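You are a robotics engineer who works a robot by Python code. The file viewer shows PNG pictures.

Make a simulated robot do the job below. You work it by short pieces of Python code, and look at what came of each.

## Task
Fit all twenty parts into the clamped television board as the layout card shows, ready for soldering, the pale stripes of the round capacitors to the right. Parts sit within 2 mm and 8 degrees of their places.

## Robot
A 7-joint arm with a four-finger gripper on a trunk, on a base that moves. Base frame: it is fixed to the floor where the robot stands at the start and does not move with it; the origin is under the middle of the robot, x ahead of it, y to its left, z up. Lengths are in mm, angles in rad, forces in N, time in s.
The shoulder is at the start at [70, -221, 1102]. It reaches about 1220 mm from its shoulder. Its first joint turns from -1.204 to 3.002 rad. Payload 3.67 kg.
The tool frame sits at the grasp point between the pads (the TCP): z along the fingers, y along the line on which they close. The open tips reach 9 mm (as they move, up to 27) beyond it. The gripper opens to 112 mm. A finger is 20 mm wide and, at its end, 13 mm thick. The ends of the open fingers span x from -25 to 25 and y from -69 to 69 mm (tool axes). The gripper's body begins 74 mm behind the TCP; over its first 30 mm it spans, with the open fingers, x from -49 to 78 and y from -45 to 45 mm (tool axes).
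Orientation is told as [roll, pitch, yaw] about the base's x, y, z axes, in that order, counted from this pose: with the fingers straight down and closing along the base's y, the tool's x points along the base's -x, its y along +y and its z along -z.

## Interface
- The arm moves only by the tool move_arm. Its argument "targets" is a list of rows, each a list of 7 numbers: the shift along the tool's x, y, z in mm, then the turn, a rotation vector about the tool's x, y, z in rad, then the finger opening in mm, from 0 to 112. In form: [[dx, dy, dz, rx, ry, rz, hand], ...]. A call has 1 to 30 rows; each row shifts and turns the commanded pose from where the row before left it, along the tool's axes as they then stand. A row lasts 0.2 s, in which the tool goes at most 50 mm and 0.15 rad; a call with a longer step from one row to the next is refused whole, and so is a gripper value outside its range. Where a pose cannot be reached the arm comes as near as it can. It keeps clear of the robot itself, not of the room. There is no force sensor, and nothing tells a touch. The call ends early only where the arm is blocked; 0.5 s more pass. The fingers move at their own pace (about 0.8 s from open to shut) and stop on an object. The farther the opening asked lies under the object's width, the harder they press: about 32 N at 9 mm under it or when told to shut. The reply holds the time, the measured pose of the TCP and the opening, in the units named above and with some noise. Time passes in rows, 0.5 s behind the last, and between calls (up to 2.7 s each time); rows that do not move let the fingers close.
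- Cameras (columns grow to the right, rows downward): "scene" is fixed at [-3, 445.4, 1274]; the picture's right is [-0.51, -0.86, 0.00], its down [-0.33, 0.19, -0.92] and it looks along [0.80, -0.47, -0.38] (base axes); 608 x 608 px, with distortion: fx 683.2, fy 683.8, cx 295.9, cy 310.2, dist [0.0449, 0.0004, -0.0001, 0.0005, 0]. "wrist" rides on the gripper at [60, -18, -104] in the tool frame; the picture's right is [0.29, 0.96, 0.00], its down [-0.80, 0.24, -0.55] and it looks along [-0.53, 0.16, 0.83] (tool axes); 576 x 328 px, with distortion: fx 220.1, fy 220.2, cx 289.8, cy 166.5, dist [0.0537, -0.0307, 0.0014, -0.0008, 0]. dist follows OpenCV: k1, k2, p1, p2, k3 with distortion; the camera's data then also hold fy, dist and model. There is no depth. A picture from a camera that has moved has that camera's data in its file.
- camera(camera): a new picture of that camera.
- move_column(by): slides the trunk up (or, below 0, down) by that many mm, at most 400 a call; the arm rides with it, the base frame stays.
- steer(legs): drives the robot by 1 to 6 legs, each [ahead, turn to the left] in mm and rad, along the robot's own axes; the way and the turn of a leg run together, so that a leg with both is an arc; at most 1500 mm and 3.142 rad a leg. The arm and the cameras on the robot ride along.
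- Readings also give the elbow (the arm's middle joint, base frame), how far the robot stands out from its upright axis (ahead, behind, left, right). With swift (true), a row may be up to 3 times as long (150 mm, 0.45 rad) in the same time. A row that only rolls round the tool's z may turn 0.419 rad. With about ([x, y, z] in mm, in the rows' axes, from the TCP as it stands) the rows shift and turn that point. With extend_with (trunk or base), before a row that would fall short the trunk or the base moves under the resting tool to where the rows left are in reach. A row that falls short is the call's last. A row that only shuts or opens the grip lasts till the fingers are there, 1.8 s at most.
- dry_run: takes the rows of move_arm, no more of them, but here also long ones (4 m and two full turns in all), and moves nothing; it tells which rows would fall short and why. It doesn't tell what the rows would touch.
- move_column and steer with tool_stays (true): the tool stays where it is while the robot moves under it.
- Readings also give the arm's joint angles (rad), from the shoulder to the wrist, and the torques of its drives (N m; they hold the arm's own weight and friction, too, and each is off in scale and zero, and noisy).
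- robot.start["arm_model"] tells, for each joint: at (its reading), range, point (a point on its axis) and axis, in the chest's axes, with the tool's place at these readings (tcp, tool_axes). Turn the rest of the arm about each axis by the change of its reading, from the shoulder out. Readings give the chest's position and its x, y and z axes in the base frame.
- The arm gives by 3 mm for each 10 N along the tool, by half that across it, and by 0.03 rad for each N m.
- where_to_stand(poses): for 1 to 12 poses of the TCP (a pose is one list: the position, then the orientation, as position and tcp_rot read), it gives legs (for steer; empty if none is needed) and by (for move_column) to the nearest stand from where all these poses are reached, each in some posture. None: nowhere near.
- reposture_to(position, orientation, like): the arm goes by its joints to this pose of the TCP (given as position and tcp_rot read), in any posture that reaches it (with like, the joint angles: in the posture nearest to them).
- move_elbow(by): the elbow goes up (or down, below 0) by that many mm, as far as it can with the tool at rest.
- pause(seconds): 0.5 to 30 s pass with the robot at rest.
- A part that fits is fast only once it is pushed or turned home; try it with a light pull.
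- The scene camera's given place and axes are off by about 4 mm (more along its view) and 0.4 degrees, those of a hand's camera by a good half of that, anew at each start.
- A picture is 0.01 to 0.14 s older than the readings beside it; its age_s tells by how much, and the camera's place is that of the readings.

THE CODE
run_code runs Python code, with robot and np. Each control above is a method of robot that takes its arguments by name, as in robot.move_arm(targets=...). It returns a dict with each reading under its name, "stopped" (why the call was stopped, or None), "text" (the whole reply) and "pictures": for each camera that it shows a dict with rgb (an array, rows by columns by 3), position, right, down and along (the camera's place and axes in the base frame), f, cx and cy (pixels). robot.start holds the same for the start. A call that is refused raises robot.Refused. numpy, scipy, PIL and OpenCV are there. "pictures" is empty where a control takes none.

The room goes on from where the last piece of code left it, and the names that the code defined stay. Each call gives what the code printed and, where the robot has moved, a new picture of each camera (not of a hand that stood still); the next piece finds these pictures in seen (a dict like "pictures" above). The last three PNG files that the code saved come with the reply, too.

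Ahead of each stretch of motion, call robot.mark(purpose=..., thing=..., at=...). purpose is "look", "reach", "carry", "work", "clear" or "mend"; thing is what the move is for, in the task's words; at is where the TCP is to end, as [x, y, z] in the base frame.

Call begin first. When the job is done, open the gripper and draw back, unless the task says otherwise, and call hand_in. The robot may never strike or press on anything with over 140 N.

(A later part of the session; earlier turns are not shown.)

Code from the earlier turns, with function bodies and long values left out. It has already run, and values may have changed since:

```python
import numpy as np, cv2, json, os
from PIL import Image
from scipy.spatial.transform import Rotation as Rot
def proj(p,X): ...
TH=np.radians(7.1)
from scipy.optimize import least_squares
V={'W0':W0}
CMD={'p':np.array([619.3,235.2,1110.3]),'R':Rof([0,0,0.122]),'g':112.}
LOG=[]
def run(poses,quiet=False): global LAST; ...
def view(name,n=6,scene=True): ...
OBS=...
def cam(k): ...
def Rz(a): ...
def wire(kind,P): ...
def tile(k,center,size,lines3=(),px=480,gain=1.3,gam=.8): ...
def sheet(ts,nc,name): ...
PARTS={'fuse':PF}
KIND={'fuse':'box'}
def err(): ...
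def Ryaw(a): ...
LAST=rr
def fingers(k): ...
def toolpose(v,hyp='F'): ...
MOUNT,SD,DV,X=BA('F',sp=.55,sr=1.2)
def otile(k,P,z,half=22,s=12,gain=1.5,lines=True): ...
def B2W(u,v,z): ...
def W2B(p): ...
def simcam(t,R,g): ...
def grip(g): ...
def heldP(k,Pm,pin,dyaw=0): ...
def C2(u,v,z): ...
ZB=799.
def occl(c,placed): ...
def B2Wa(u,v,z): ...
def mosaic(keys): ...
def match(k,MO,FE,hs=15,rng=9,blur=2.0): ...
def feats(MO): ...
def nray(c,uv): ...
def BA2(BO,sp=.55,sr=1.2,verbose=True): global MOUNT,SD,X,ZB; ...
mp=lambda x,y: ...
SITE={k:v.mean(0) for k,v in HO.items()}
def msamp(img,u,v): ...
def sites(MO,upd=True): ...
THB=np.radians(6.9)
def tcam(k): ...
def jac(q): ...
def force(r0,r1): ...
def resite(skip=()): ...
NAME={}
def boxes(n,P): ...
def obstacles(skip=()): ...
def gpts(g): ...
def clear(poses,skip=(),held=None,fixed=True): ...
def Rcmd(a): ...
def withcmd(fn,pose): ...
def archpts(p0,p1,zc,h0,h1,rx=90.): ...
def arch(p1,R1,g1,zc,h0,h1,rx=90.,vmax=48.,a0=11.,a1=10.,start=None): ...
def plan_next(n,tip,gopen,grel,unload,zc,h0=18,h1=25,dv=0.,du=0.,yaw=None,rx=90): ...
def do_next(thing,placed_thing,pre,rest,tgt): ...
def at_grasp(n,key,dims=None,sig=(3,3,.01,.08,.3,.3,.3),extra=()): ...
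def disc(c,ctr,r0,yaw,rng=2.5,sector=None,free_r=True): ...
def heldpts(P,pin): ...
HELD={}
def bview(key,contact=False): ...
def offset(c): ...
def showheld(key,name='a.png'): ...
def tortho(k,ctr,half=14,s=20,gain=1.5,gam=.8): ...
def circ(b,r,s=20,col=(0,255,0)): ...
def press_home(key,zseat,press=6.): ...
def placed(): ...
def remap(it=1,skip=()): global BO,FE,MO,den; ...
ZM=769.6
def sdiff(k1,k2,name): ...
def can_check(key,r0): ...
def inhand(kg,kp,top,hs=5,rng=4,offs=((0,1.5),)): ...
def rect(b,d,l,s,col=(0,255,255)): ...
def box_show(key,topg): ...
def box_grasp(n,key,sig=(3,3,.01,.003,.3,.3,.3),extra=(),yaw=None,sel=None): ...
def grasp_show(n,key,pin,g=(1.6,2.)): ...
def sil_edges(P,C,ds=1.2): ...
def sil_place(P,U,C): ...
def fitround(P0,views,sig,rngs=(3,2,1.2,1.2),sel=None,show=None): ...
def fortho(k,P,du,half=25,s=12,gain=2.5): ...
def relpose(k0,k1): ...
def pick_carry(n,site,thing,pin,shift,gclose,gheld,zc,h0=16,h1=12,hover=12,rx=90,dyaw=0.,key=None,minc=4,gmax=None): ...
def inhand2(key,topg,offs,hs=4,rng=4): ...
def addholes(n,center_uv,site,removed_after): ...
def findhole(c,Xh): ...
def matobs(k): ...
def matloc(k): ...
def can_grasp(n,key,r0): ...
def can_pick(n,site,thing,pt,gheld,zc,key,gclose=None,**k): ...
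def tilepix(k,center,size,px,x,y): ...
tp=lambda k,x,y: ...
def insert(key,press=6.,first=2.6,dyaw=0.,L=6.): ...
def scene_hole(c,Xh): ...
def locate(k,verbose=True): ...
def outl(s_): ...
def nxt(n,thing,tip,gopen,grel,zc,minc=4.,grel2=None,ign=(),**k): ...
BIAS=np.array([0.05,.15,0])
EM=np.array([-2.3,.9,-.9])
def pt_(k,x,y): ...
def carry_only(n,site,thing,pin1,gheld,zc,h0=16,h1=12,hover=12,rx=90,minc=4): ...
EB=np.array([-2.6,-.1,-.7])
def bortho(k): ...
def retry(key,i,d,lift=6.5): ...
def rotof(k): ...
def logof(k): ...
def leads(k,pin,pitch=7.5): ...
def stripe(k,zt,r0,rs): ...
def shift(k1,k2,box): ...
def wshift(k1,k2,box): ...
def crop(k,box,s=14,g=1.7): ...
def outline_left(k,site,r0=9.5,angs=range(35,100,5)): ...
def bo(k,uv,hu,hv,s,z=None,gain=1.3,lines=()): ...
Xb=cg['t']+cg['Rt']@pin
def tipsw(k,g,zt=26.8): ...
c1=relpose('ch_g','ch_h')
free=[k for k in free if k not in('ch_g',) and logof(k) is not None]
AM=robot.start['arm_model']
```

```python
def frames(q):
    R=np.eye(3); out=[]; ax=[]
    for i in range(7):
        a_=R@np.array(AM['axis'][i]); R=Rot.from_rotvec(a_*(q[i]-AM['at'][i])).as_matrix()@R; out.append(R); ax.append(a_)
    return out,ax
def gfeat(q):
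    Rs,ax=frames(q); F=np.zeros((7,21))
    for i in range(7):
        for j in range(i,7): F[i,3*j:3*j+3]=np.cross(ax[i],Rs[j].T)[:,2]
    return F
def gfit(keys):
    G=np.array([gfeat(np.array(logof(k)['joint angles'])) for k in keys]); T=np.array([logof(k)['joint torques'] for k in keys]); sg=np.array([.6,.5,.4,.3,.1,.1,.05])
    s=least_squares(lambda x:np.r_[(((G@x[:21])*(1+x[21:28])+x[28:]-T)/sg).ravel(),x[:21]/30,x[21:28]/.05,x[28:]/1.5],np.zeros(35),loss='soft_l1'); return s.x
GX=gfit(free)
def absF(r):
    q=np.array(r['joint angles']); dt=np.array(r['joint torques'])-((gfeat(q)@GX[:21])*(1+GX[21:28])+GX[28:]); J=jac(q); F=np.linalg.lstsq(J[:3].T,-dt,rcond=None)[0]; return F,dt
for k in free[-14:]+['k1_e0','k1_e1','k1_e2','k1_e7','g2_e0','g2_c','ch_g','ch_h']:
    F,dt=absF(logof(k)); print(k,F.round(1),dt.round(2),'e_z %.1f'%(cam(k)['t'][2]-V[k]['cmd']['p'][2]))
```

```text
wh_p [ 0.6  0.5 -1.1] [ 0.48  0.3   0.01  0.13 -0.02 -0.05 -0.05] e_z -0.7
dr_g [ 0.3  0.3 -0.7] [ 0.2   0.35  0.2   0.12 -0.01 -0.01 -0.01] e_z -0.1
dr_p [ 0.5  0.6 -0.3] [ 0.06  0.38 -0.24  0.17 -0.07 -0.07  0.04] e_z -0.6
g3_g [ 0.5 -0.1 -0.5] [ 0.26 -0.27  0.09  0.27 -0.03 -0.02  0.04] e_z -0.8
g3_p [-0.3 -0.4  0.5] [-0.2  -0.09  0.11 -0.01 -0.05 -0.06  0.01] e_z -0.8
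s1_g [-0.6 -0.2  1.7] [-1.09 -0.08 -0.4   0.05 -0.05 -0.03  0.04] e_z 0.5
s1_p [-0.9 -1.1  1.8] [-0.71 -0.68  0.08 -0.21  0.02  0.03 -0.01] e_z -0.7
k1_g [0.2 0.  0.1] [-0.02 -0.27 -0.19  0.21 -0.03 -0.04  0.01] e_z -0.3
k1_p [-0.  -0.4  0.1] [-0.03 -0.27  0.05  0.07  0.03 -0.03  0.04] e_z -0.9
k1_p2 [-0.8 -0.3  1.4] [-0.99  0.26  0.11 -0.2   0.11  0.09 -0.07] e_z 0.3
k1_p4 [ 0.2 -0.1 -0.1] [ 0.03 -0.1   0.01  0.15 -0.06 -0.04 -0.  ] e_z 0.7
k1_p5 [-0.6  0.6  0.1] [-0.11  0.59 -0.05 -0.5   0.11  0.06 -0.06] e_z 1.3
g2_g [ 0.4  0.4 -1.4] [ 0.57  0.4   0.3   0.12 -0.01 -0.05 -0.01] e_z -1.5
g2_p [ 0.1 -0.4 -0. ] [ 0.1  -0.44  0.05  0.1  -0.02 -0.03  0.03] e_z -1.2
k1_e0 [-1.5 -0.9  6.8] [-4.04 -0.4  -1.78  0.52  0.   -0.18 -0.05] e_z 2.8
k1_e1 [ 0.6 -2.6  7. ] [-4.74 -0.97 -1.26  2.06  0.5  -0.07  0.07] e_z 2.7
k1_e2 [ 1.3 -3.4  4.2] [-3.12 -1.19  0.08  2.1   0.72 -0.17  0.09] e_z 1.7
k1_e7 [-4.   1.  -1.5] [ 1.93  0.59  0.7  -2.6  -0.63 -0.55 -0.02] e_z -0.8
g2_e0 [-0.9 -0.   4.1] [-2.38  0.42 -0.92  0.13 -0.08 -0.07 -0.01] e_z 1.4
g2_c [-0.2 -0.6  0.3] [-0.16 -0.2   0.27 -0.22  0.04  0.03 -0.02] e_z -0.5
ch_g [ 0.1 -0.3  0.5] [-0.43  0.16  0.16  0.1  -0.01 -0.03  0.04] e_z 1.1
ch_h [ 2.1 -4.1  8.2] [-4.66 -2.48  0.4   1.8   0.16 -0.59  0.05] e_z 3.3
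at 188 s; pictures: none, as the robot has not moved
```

```python
p1=CMD['p']+[0,0,2.0]
robot.mark(purpose='reach',thing='chip IC1',at=(p1+EM+[0,0,2]).tolist())
run([(p1,CMD['R'],CMD['g']),(p1,CMD['R'],4.)],quiet=True); print('closed',LAST['grip_width'],absF(LAST))
view('ch_c'); c1=relpose('ch_g','ch_c'); pin1=c1['Rt'].T@(Xb-c1['t']); print('pin',pin1); grasp_show('chip','ch_c',pin1,g=(2,2.4))
```

```text
closed 13.6 (array([ 0.39, -0.21, -0.02]), array([ 0.01, -0.36,  0.08,  0.24, -0.07, -0.03,  0.05]))
moved [-1.04  0.27 -1.24 -0.28  1.01  0.64] n 20
pin [-0.79  0.6  29.57]
at 189 s; pictures: scene, wrist, a.png
```

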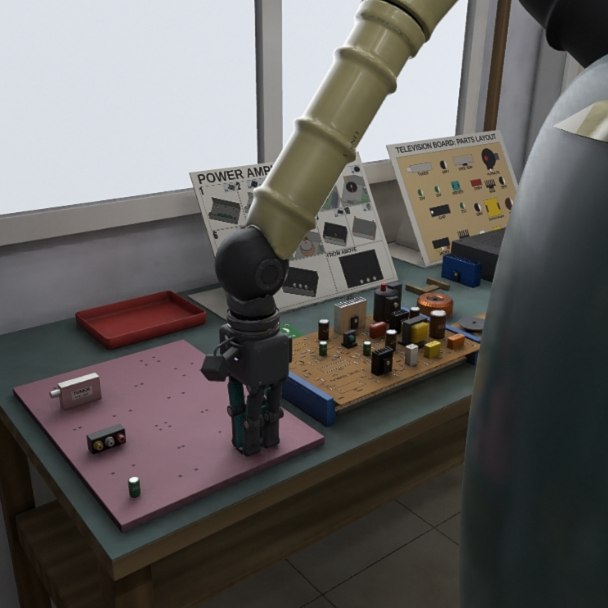

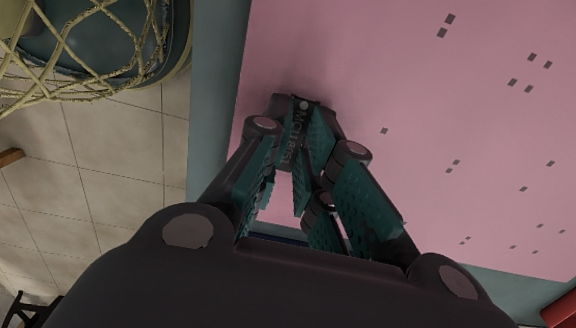

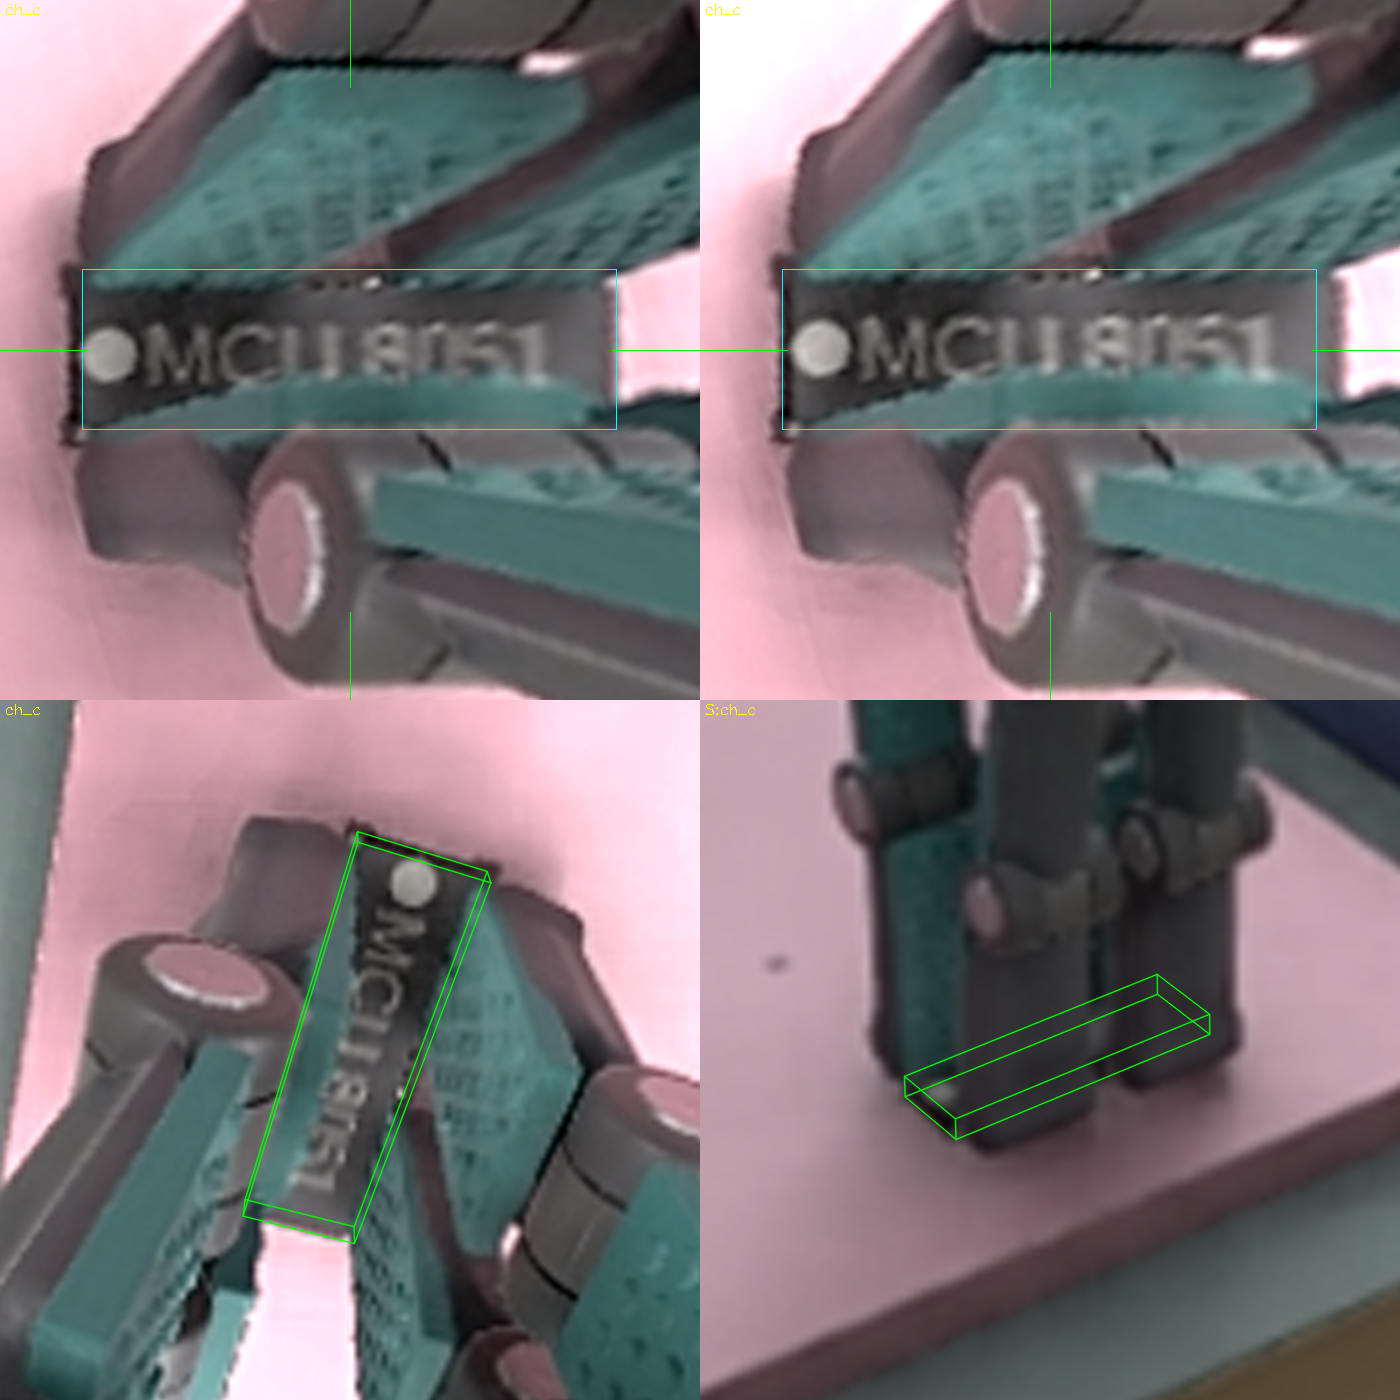

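```python
pin1=np.array([-.55,.3,29.7]); P=PARTS['chip']
tgt=B2W(*SITE['chip'],ZB+12)+Rz(TH)@BIAS-Ryaw(THB)@pin1; rest=arch(tgt-EB,Rcmd(THB),CMD['g'],866,22,14,a0=9)
print([r_[0].round(1) for r_ in rest]); print(withcmd(lambda:clear(rest[1:],skip=('chip',),held=(13.6,np.vstack(heldpts(P,pin1)))),rest[0]))
HELD.update(n='chip',site='chip',thing='chip IC1',P=P,pin=pin1,kind='box')
robot.mark(purpose='carry',thing='chip IC1',at=(tgt-[0,0,12]).tolist())
run(rest[:2]); view('ch_l'); grasp_show('chip','ch_l',pin1,g=(2,2.4))
```

```text
[array([682.8,  95.4, 803.7]), array([682.8,  95.4, 817.2]), array([685.6,  89.7, 837.1]), array([696.1,  68.7, 854.3]), array([712.1,  36.8, 864.3]), array([730.9,  -1. , 866. ]), array([749. , -37.2, 865.2]), array([763.1, -65.5, 862.4]), array([773. , -85.4, 857.4]), array([774.7, -88.8, 845.2]), array([774.7, -88.8, 839.9])]
{'mat': -2.0, 'board': 3.6, 'C12': 14.7}
t 189.3 rows 2 pos [680.8, 95.4, 818.2] err [-1.98 -0.04  0.98] rot err mrad [ 2.24  0.01 -0.13] grip 13.6 stopped None
at 189 s; pictures: scene, wrist, a.png
```

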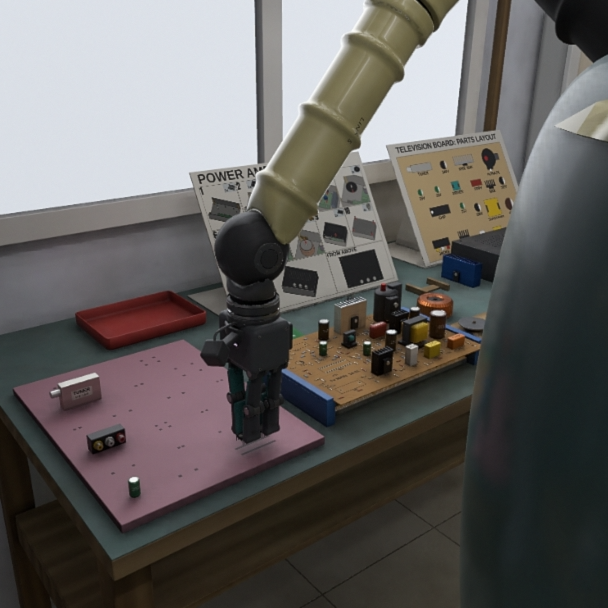

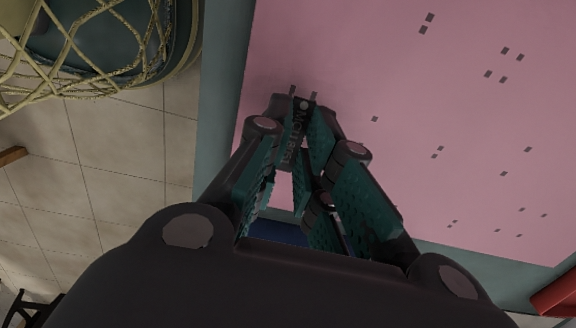

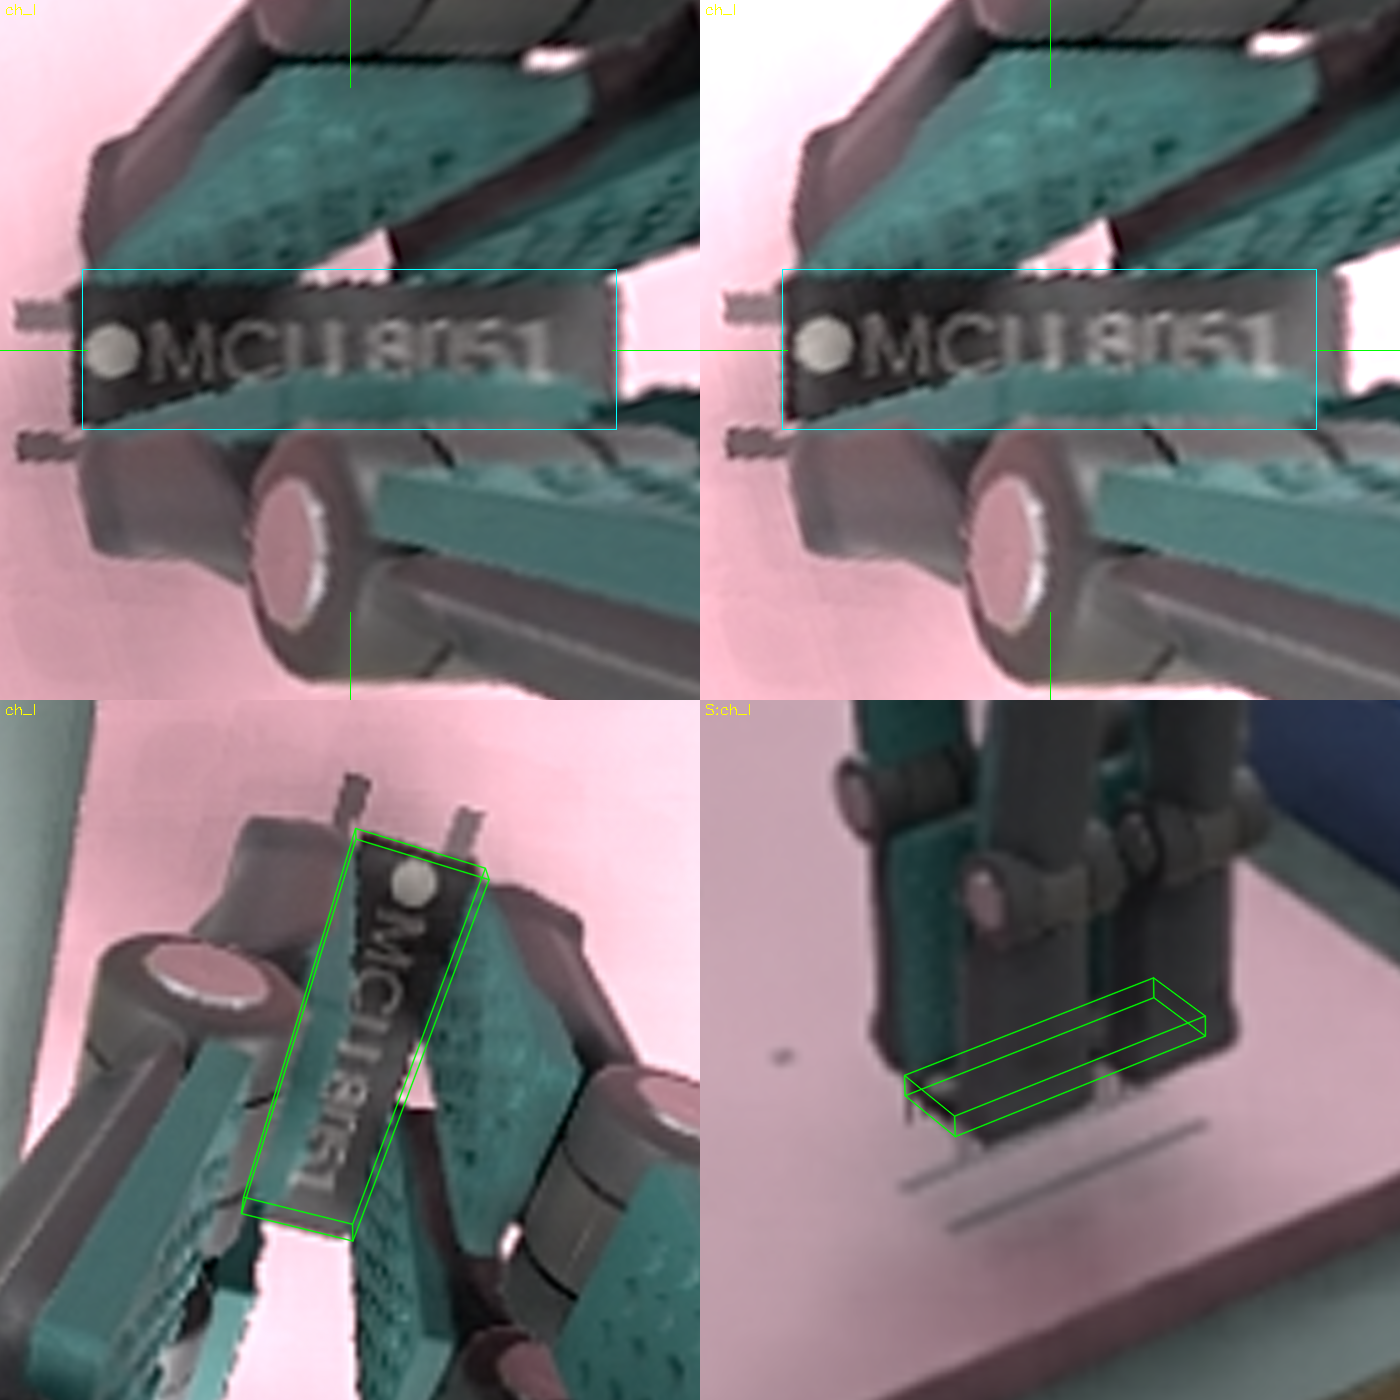

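```python
rest=arch(tgt-EB,Rcmd(THB),CMD['g'],866,4,14,a0=14)
print(withcmd(lambda:clear(rest[1:],skip=('chip',),held=(13.6,np.vstack(heldpts(P,pin1)))),rest[0]))
run(rest); NAME['chip']='chip'; PARTS.pop('chip'); KIND['chip']='box'
c=bview('ch_p'); print(offset(c))
def dotpos(k,z):
    ct,r_,_,e_=disc(tcam(k),[22.5,.3,z],2.6,0.,rng=1.2); return ct[:2].round(2),round(r_,2)
for k,z in [('ch_g',26.8),('ch_c',25.5),('ch_l',25.5),('ch_p',25.5)]: print(k,dotpos(k,z))
Image.fromarray(np.vstack([bo('ch_p',SITE['chip'],16,40,16,z=ZB,gain=1.6),bo('ch_p',SITE['chip'],16,40,16,z=ZB+offset(c)[2]+4.2,gain=2.2,lines=[SITE['chip']+np.array([[6.8,25.8],[6.8,-25.8],[-6.8,-25.8],[-6.8,25.8],[6.8,25.8]])])])).save('a.png')
```

```text
{'board': 3.6, 'C12': 14.7}
t 191.6 rows 9 pos [772.9, -90.5, 840.3] err [-1.81 -1.73  0.37] rot err mrad [ 2.12  1.01 -0.13] grip 13.6 stopped None
ch_p n 59 rms px 0.48 true-cmd [-2.37 -0.49  0.41] rot [ 0.07 -1.55 -1.58]
[ 0.27 -0.27 13.11]
ch_g (array([22.66, -0.46]), np.float64(2.58))
ch_c (array([22.51,  0.03]), np.float64(2.62))
ch_l (array([22.48,  0.06]), np.float64(2.6))
ch_p (array([22.48,  0.06]), np.float64(2.6))
at 192 s; pictures: scene, wrist, a.png
```

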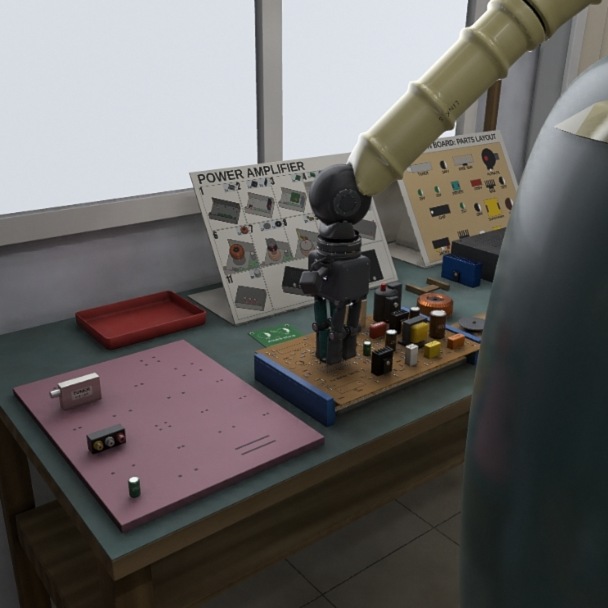

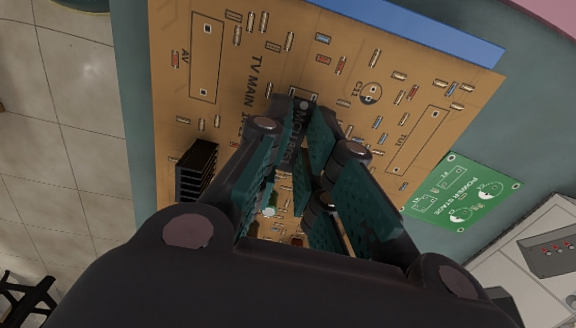

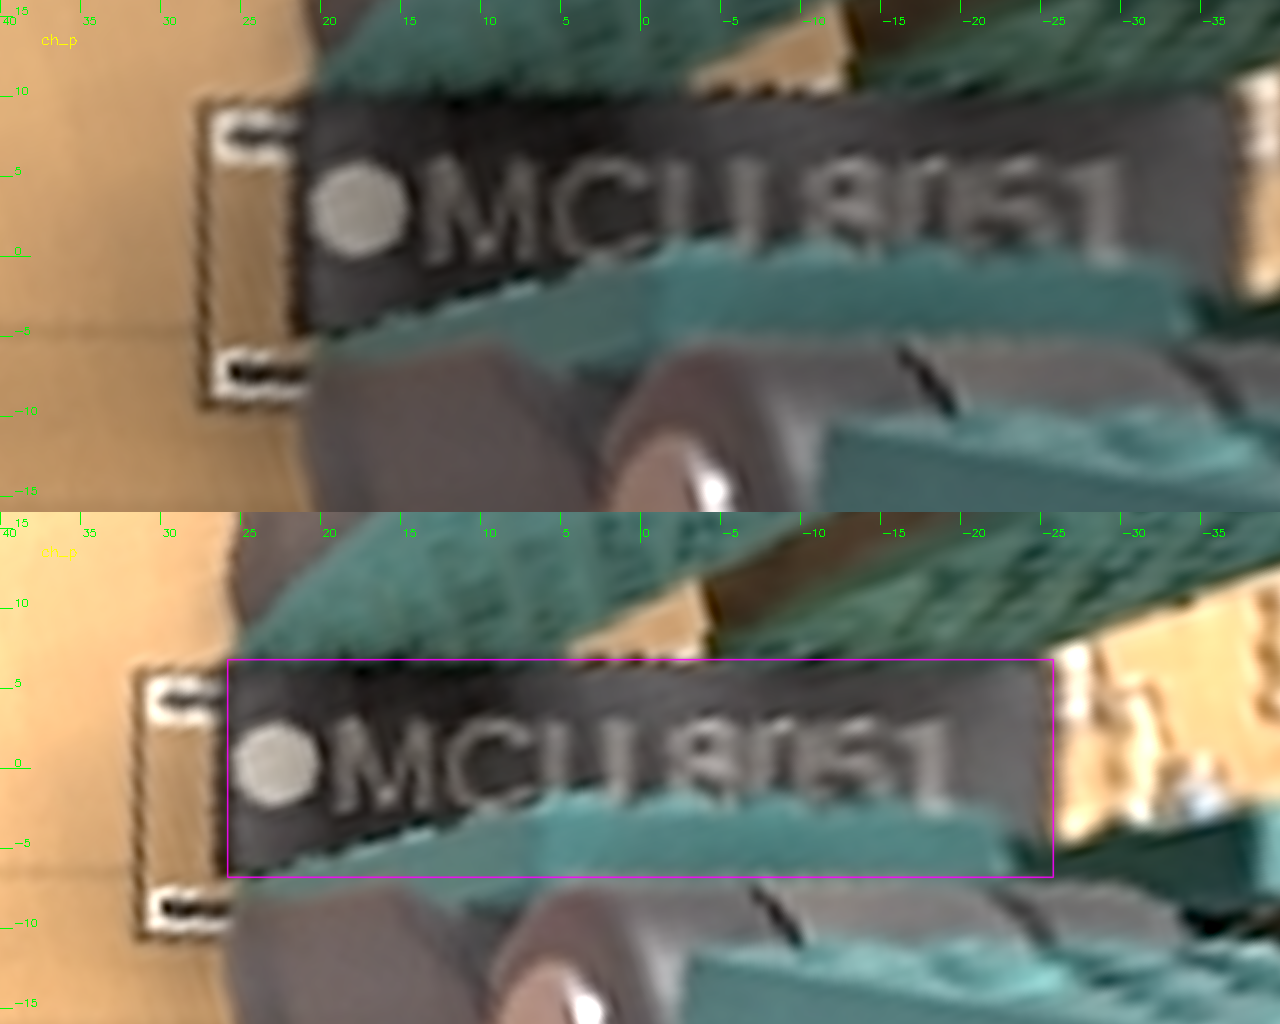

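```python
HELD['pin']=np.array([-.58,.09,29.7]); ETYP=np.array([-2.1,-.1])
insert('ch',first=1.2,L=0); print(absF(LAST)); c=cam('ch_e0'); print(dotpos('ch_e0',25.5))
Image.fromarray(np.vstack([bo('ch_e0',SITE['chip'],16,40,16,z=ZB,gain=1.9),tile('S:ch_e0',B2W(*SITE['chip'],ZB),90,px=1280,gain=1.8)[400:1000]])).save('a.png')
```

```text
ch_e0 n 57 rms px 0.52 true-cmd [-2.1   0.57  2.79] rot [ 0.77 -3.84 -1.74]
entered: offset [0.03 0.89 4.99] force [ 2.61 -1.65  5.78]
NOT IN - stopping
(array([ 1.81, -2.22,  6.69]), array([-4.15, -1.17, -1.25,  2.28,  0.53, -0.05, -0.07]))
(array([22.48,  0.06]), np.float64(2.6))
at 192 s; pictures: scene, wrist, a.png
```

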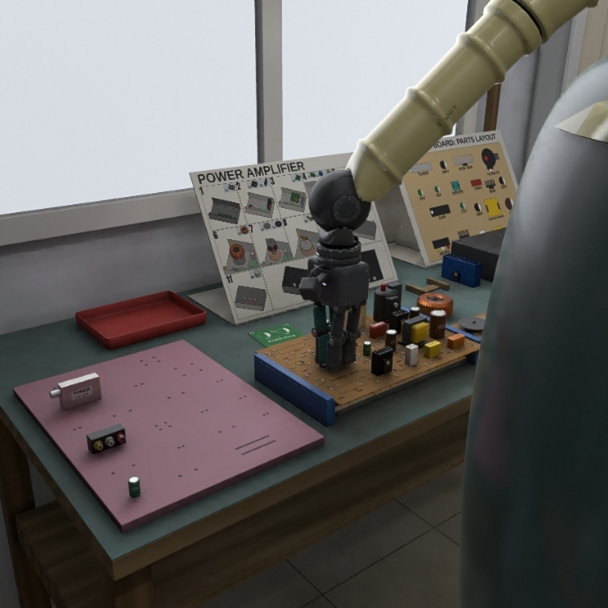

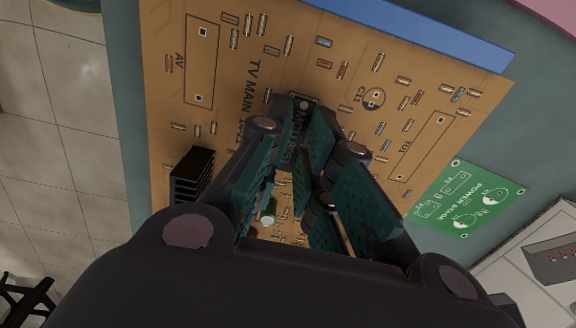

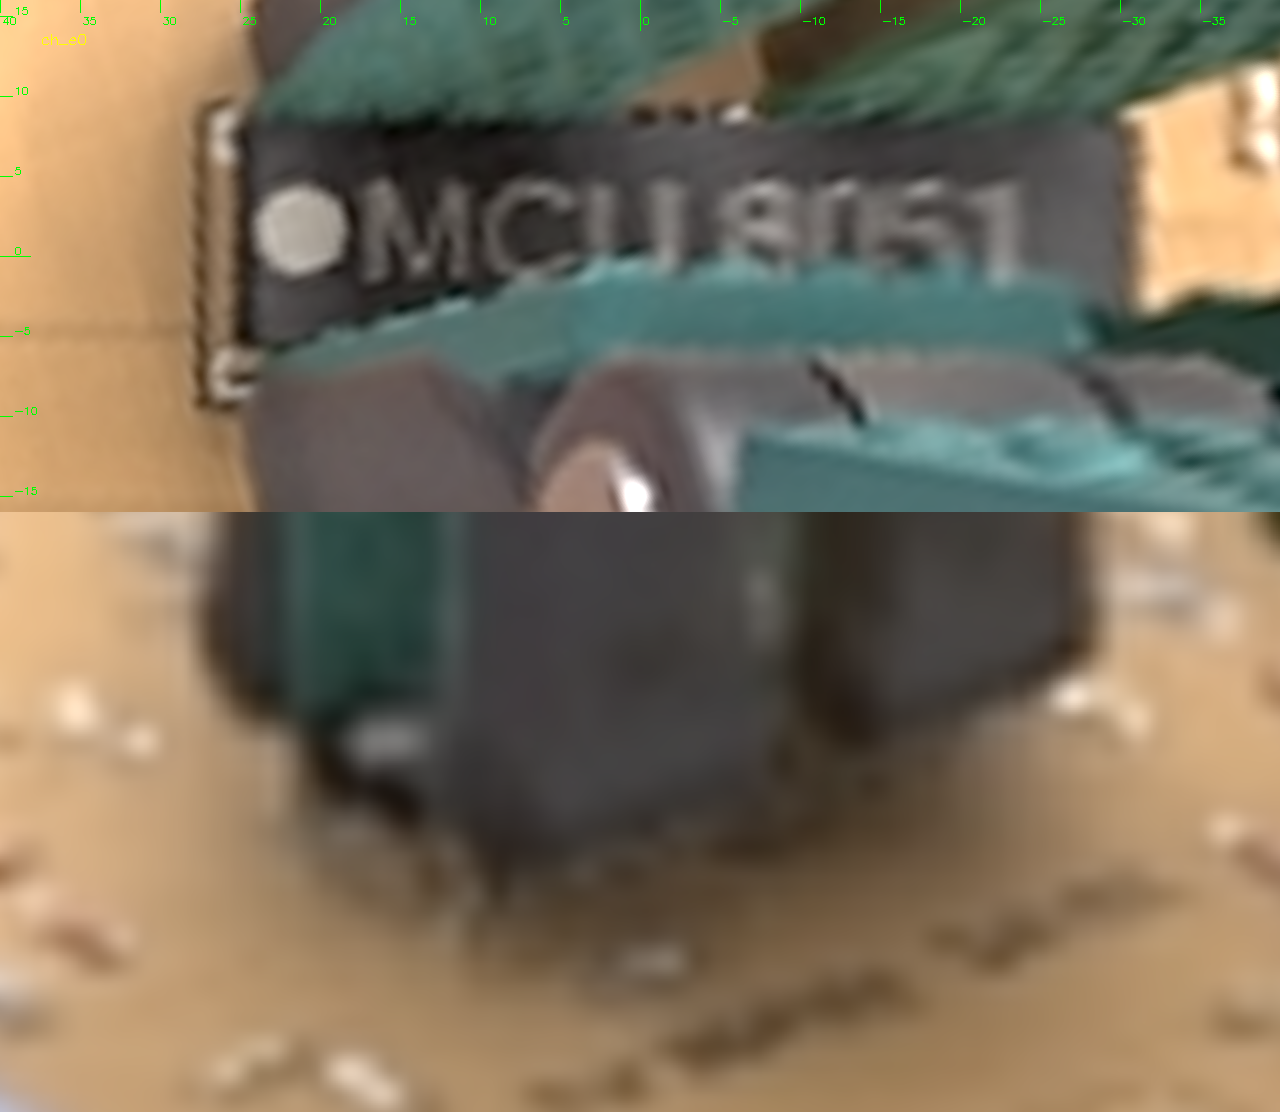

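```python
p0=CMD['p'].copy(); R_=CMD['R']; g=CMD['g']; p1=p0+Rz(TH)@[.1,-.55,0]
robot.mark(purpose='mend',thing=HELD['thing'],at=(p1+EB).tolist())
run([(p1+[0,0,5.5],R_,g),(p1+[0,0,2.5],R_,g),(p1+[0,0,-1.5],R_,g)],quiet=True)
c=bview('ch_e1',True); o=offset(c); print(o,absF(LAST),dotpos('ch_e1',25.5))
```

```text
ch_e1 n 57 rms px 0.50 true-cmd [-2.14  0.77  3.83] rot [ 0.59 -2.14 -1.27]
[0.07 0.54 4.53] (array([-1.34, -1.18, 10.91]), array([-5.9 , -0.06, -2.35,  0.89, -0.05, -0.27,  0.02])) (array([22.5 ,  0.06]), np.float64(2.59))
at 193 s; pictures: scene, wrist
```

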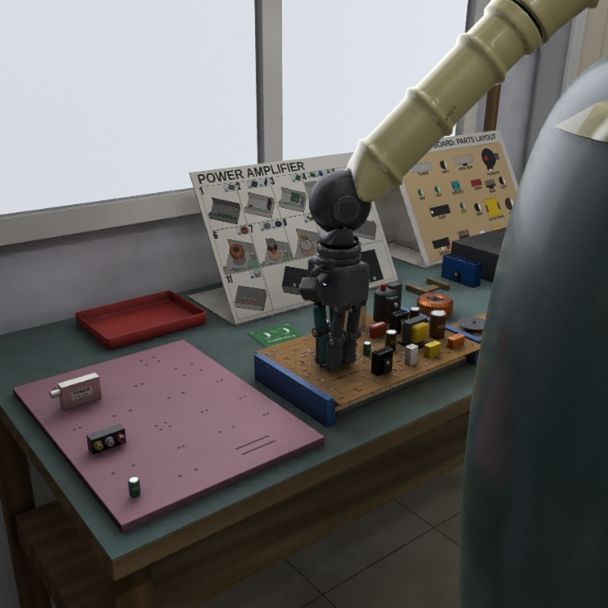

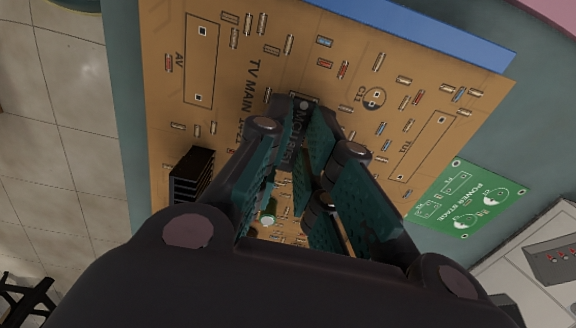

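```python
DV['ch_l']=DV['ch_g']
def chipleg(k):
    c=cam(k); L=[]
    for y in (7.5,-7.5):
        for z in (0,4,5,6): L.append((c['t']+np.array([HELD['pin']+[x,y,z] for x in (26.5,29)])@c['Rt'].T,(0,255,0) if z!=6 else (255,0,0)))
    top=c['t']+np.array([HELD['pin']+[x,y,-4.2] for x,y in [(25.8,6.8),(25.8,-6.8)]])@c['Rt'].T; bot=top-[0,0,4.2]
    return tile('S:'+k,c['t']+c['Rt']@(HELD['pin']+[22,0,2]),36,L+[(top,(255,0,255)),(bot,(255,0,255))],px=700,gain=1.8)
sheet([chipleg(k) for k in ['ch_l','ch_p','ch_e0','ch_e1']],2,'a.png')
```

```text
at 193 s; pictures: a.png
```

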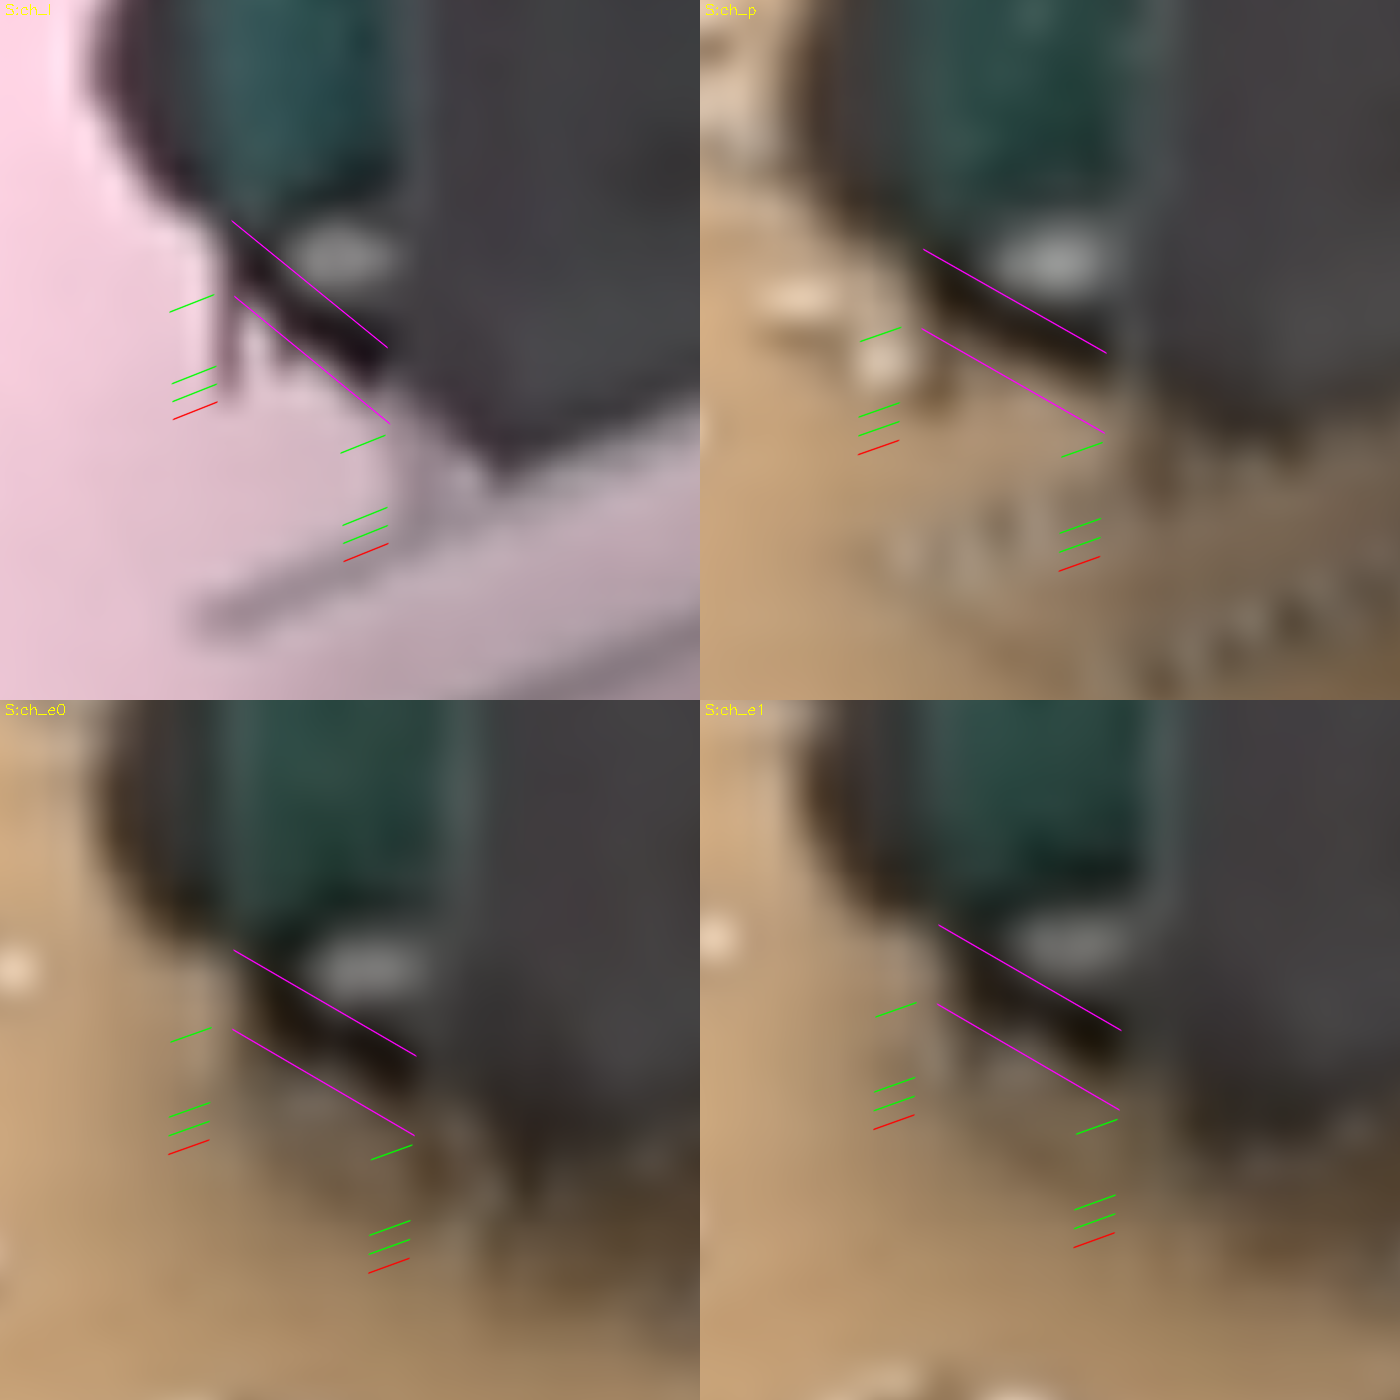

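```python
c=cam('ch_e1'); print(press_home('ch',c['t'][2]-4.53,press=6.5)); print(dotpos('ch_s',25.5),absF(LAST))
Image.fromarray(np.vstack([bo('ch_s',SITE['chip'],16,40,16,z=ZB+4.2,gain=2.2,lines=[SITE['chip']+np.array([[6.8,25.8],[6.8,-25.8],[-6.8,-25.8],[-6.8,25.8],[6.8,25.8]])]),tile('S:ch_s',B2W(*SITE['chip'],ZB),90,px=1280,gain=1.8)[400:1000]])).save('a.png')
```

```text
ch_s n 57 rms px 0.48 true-cmd [-2.07  0.33  5.77] rot [ 0.01 -2.78 -1.15]
pressed: offset [ 0.09  0.07 -0.74] force [-1.18 -2.15 14.57] grip 13.6
True
(array([22.49,  0.07]), np.float64(2.6)) (array([-2.27, -2.95, 15.94]), array([-8.31, -1.35, -3.09,  1.2 , -0.21, -0.36, -0.01]))
at 194 s; pictures: scene, wrist, a.png
```

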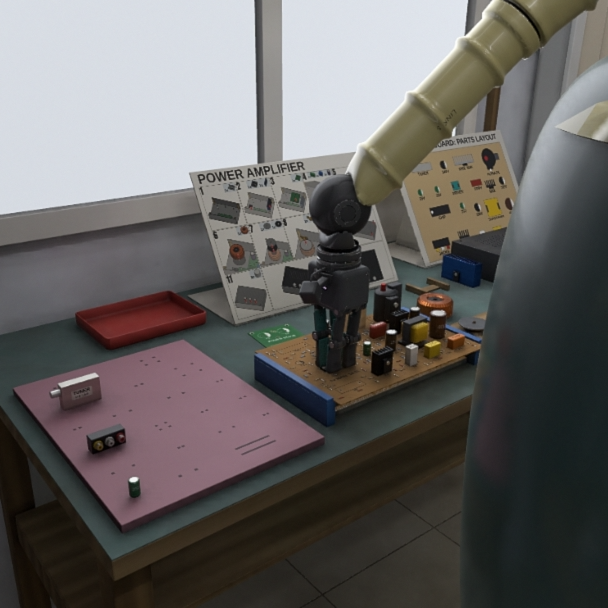

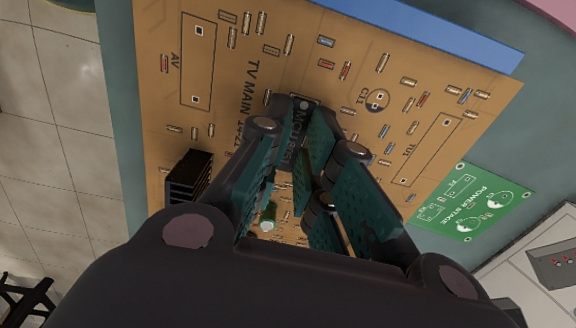

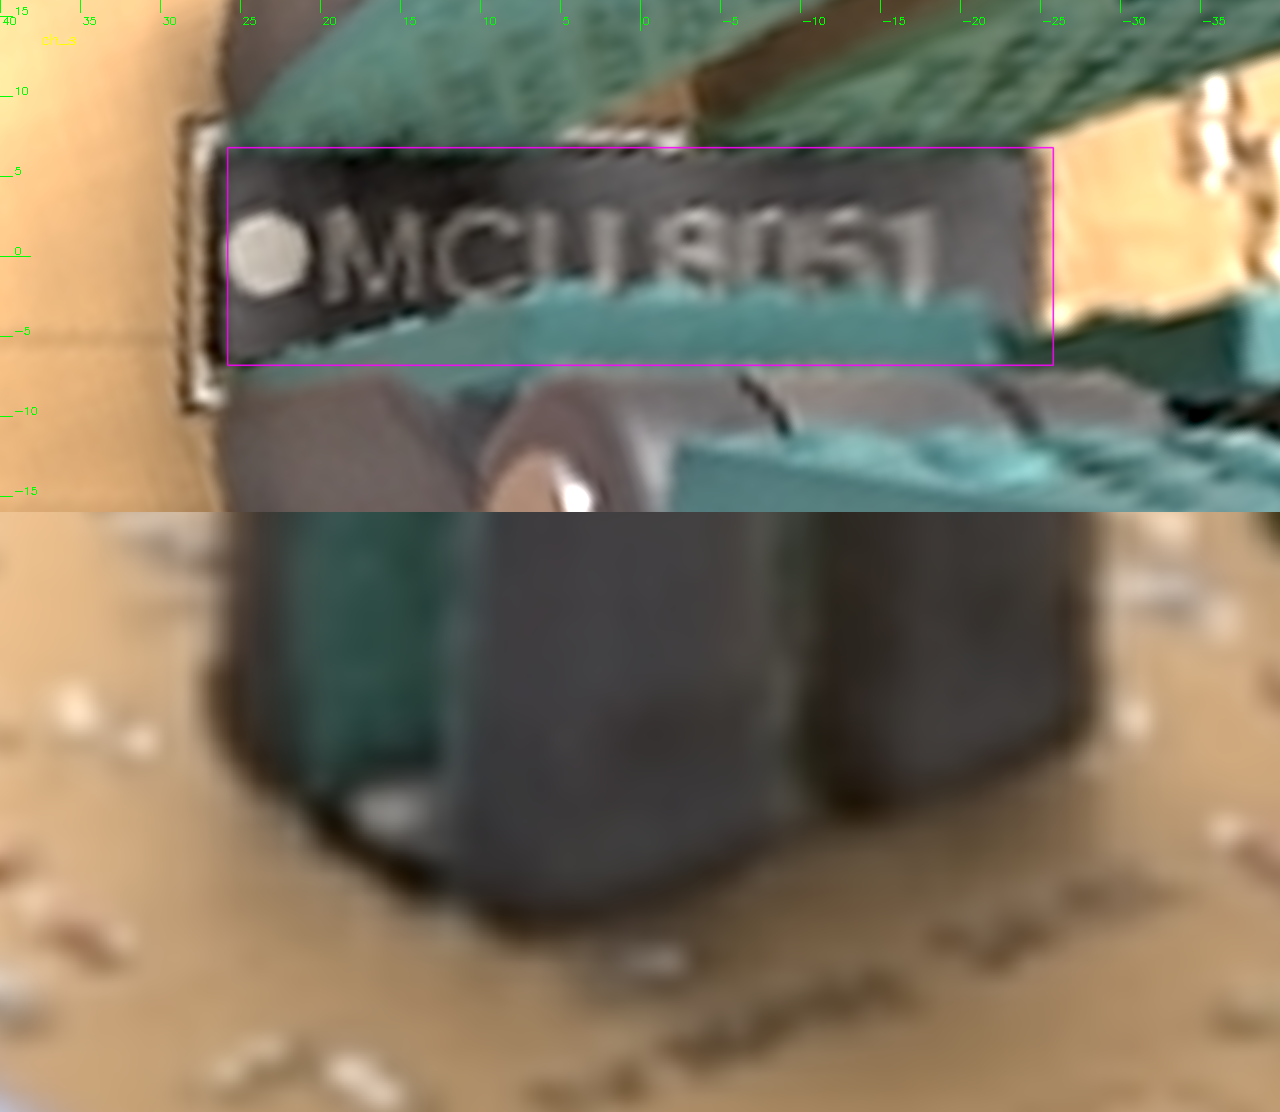

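```python
placed(); Pj=PARTS['jacks']; uvj=W2B(Pj[:3])[:2]; print(uvj,Pj); cands=[]
for k in V:
    try: c=cam(k)
    except Exception: continue
    for n in ('jacks','tuner'):
        q=PARTS[n][:3]; d=q-c['position']; z=d@c['along']; u=proj(c,q)
        if z>0 and 10<u[0]<566 and 10<u[1]<220 and z/np.linalg.norm(d)>.55 and k[-2:]!='_c': cands.append((n,round(np.linalg.norm(d)),k,tuple(u.round()),tuple(W2B(c['position']).round())))
for x in sorted(cands): print(x)
```

```text
[ 39.05 418.67] [777.   263.29 769.6    0.13  15.09  45.87  21.7 ]
('jacks', 157, 'g2_g', (np.float64(443.0), np.float64(38.0)), (np.float64(-40.0), np.float64(405.0), np.float64(905.0)))
('jacks', 169, 'k1_g', (np.float64(194.0), np.float64(122.0)), (np.float64(85.0), np.float64(495.0), np.float64(913.0)))
('jacks', 172, 're_g', (np.float64(370.0), np.float64(160.0)), (np.float64(-41.0), np.float64(485.0), np.float64(906.0)))
('jacks', 191, 'or_g', (np.float64(500.0), np.float64(106.0)), (np.float64(-97.0), np.float64(425.0), np.float64(904.0)))
('jacks', 221, 'or_h', (np.float64(438.0), np.float64(83.0)), (np.float64(-84.0), np.float64(427.0), np.float64(953.0)))
('jacks', 226, 'or_l', (np.float64(453.0), np.float64(87.0)), (np.float64(-97.0), np.float64(425.0), np.float64(949.0)))
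('jacks', 496, 'W1', (np.float64(273.0), np.float64(138.0)), (np.float64(-182.0), np.float64(392.0), np.float64(1213.0)))
('jacks', 563, 'W0', (np.float64(296.0), np.float64(182.0)), (np.float64(-300.0), np.float64(344.0), np.float64(1213.0)))
('tuner', 174, 'wi_g', (np.float64(204.0), np.float64(79.0)), (np.float64(214.0), np.float64(453.0), np.float64(929.0)))
('tuner', 181, 's1_g', (np.float64(391.0), np.float64(97.0)), (np.float64(84.0), np.float64(429.0), np.float64(929.0)))
('tuner', 189, 'k1_g', (np.float64(354.0), np.float64(181.0)), (np.float64(85.0), np.float64(495.0), np.float64(913.0)))
('tuner', 202, 'dr_g', (np.float64(526.0), np.float64(94.0)), (np.float64(19.0), np.float64(400.0), np.float64(907.0)))
('tuner', 263, 're_g', (np.float64(500.0), np.float64(211.0)), (np.float64(-41.0), np.float64(485.0), np.float64(906.0)))
('tuner', 312, 'or_h', (np.float64(547.0), np.float64(142.0)), (np.float64(-84.0), np.float64(427.0), np.float64(953.0)))
('tuner', 320, 'or_l', (np.float64(557.0), np.float64(146.0)), (np.float64(-97.0), np.float64(425.0), np.float64(949.0)))
('tuner', 564, 'W1', (np.float64(254.0), np.float64(180.0)), (np.float64(-182.0), np.float64(392.0), np.float64(1213.0)))
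('tuner', 647, 'W0', (np.float64(283.0), np.float64(217.0)), (np.float64(-300.0), np.float64(344.0), np.float64(1213.0)))
at 194 s; pictures: none, as the robot has not moved
```

```python
sheet([tile(k,Pj[:3]+[-3,0,10],75,wire('box',Pj),px=520,gain=2.2) for k in ['g2_g','k1_g','re_g','or_g','S:ch_s']]+[cv2.resize(fortho('g2_g',Pj,-7.5,half=26,s=10,gain=2.5),(520,520))],3,'a.png')
Image.fromarray(np.vstack([bo(k,uvj,20,30,13,z=ZM+22,gain=2.4) for k in ['g2_g','k1_g','re_g']])).save('b.png')
```

```text
at 194 s; pictures: a.png, b.png
```

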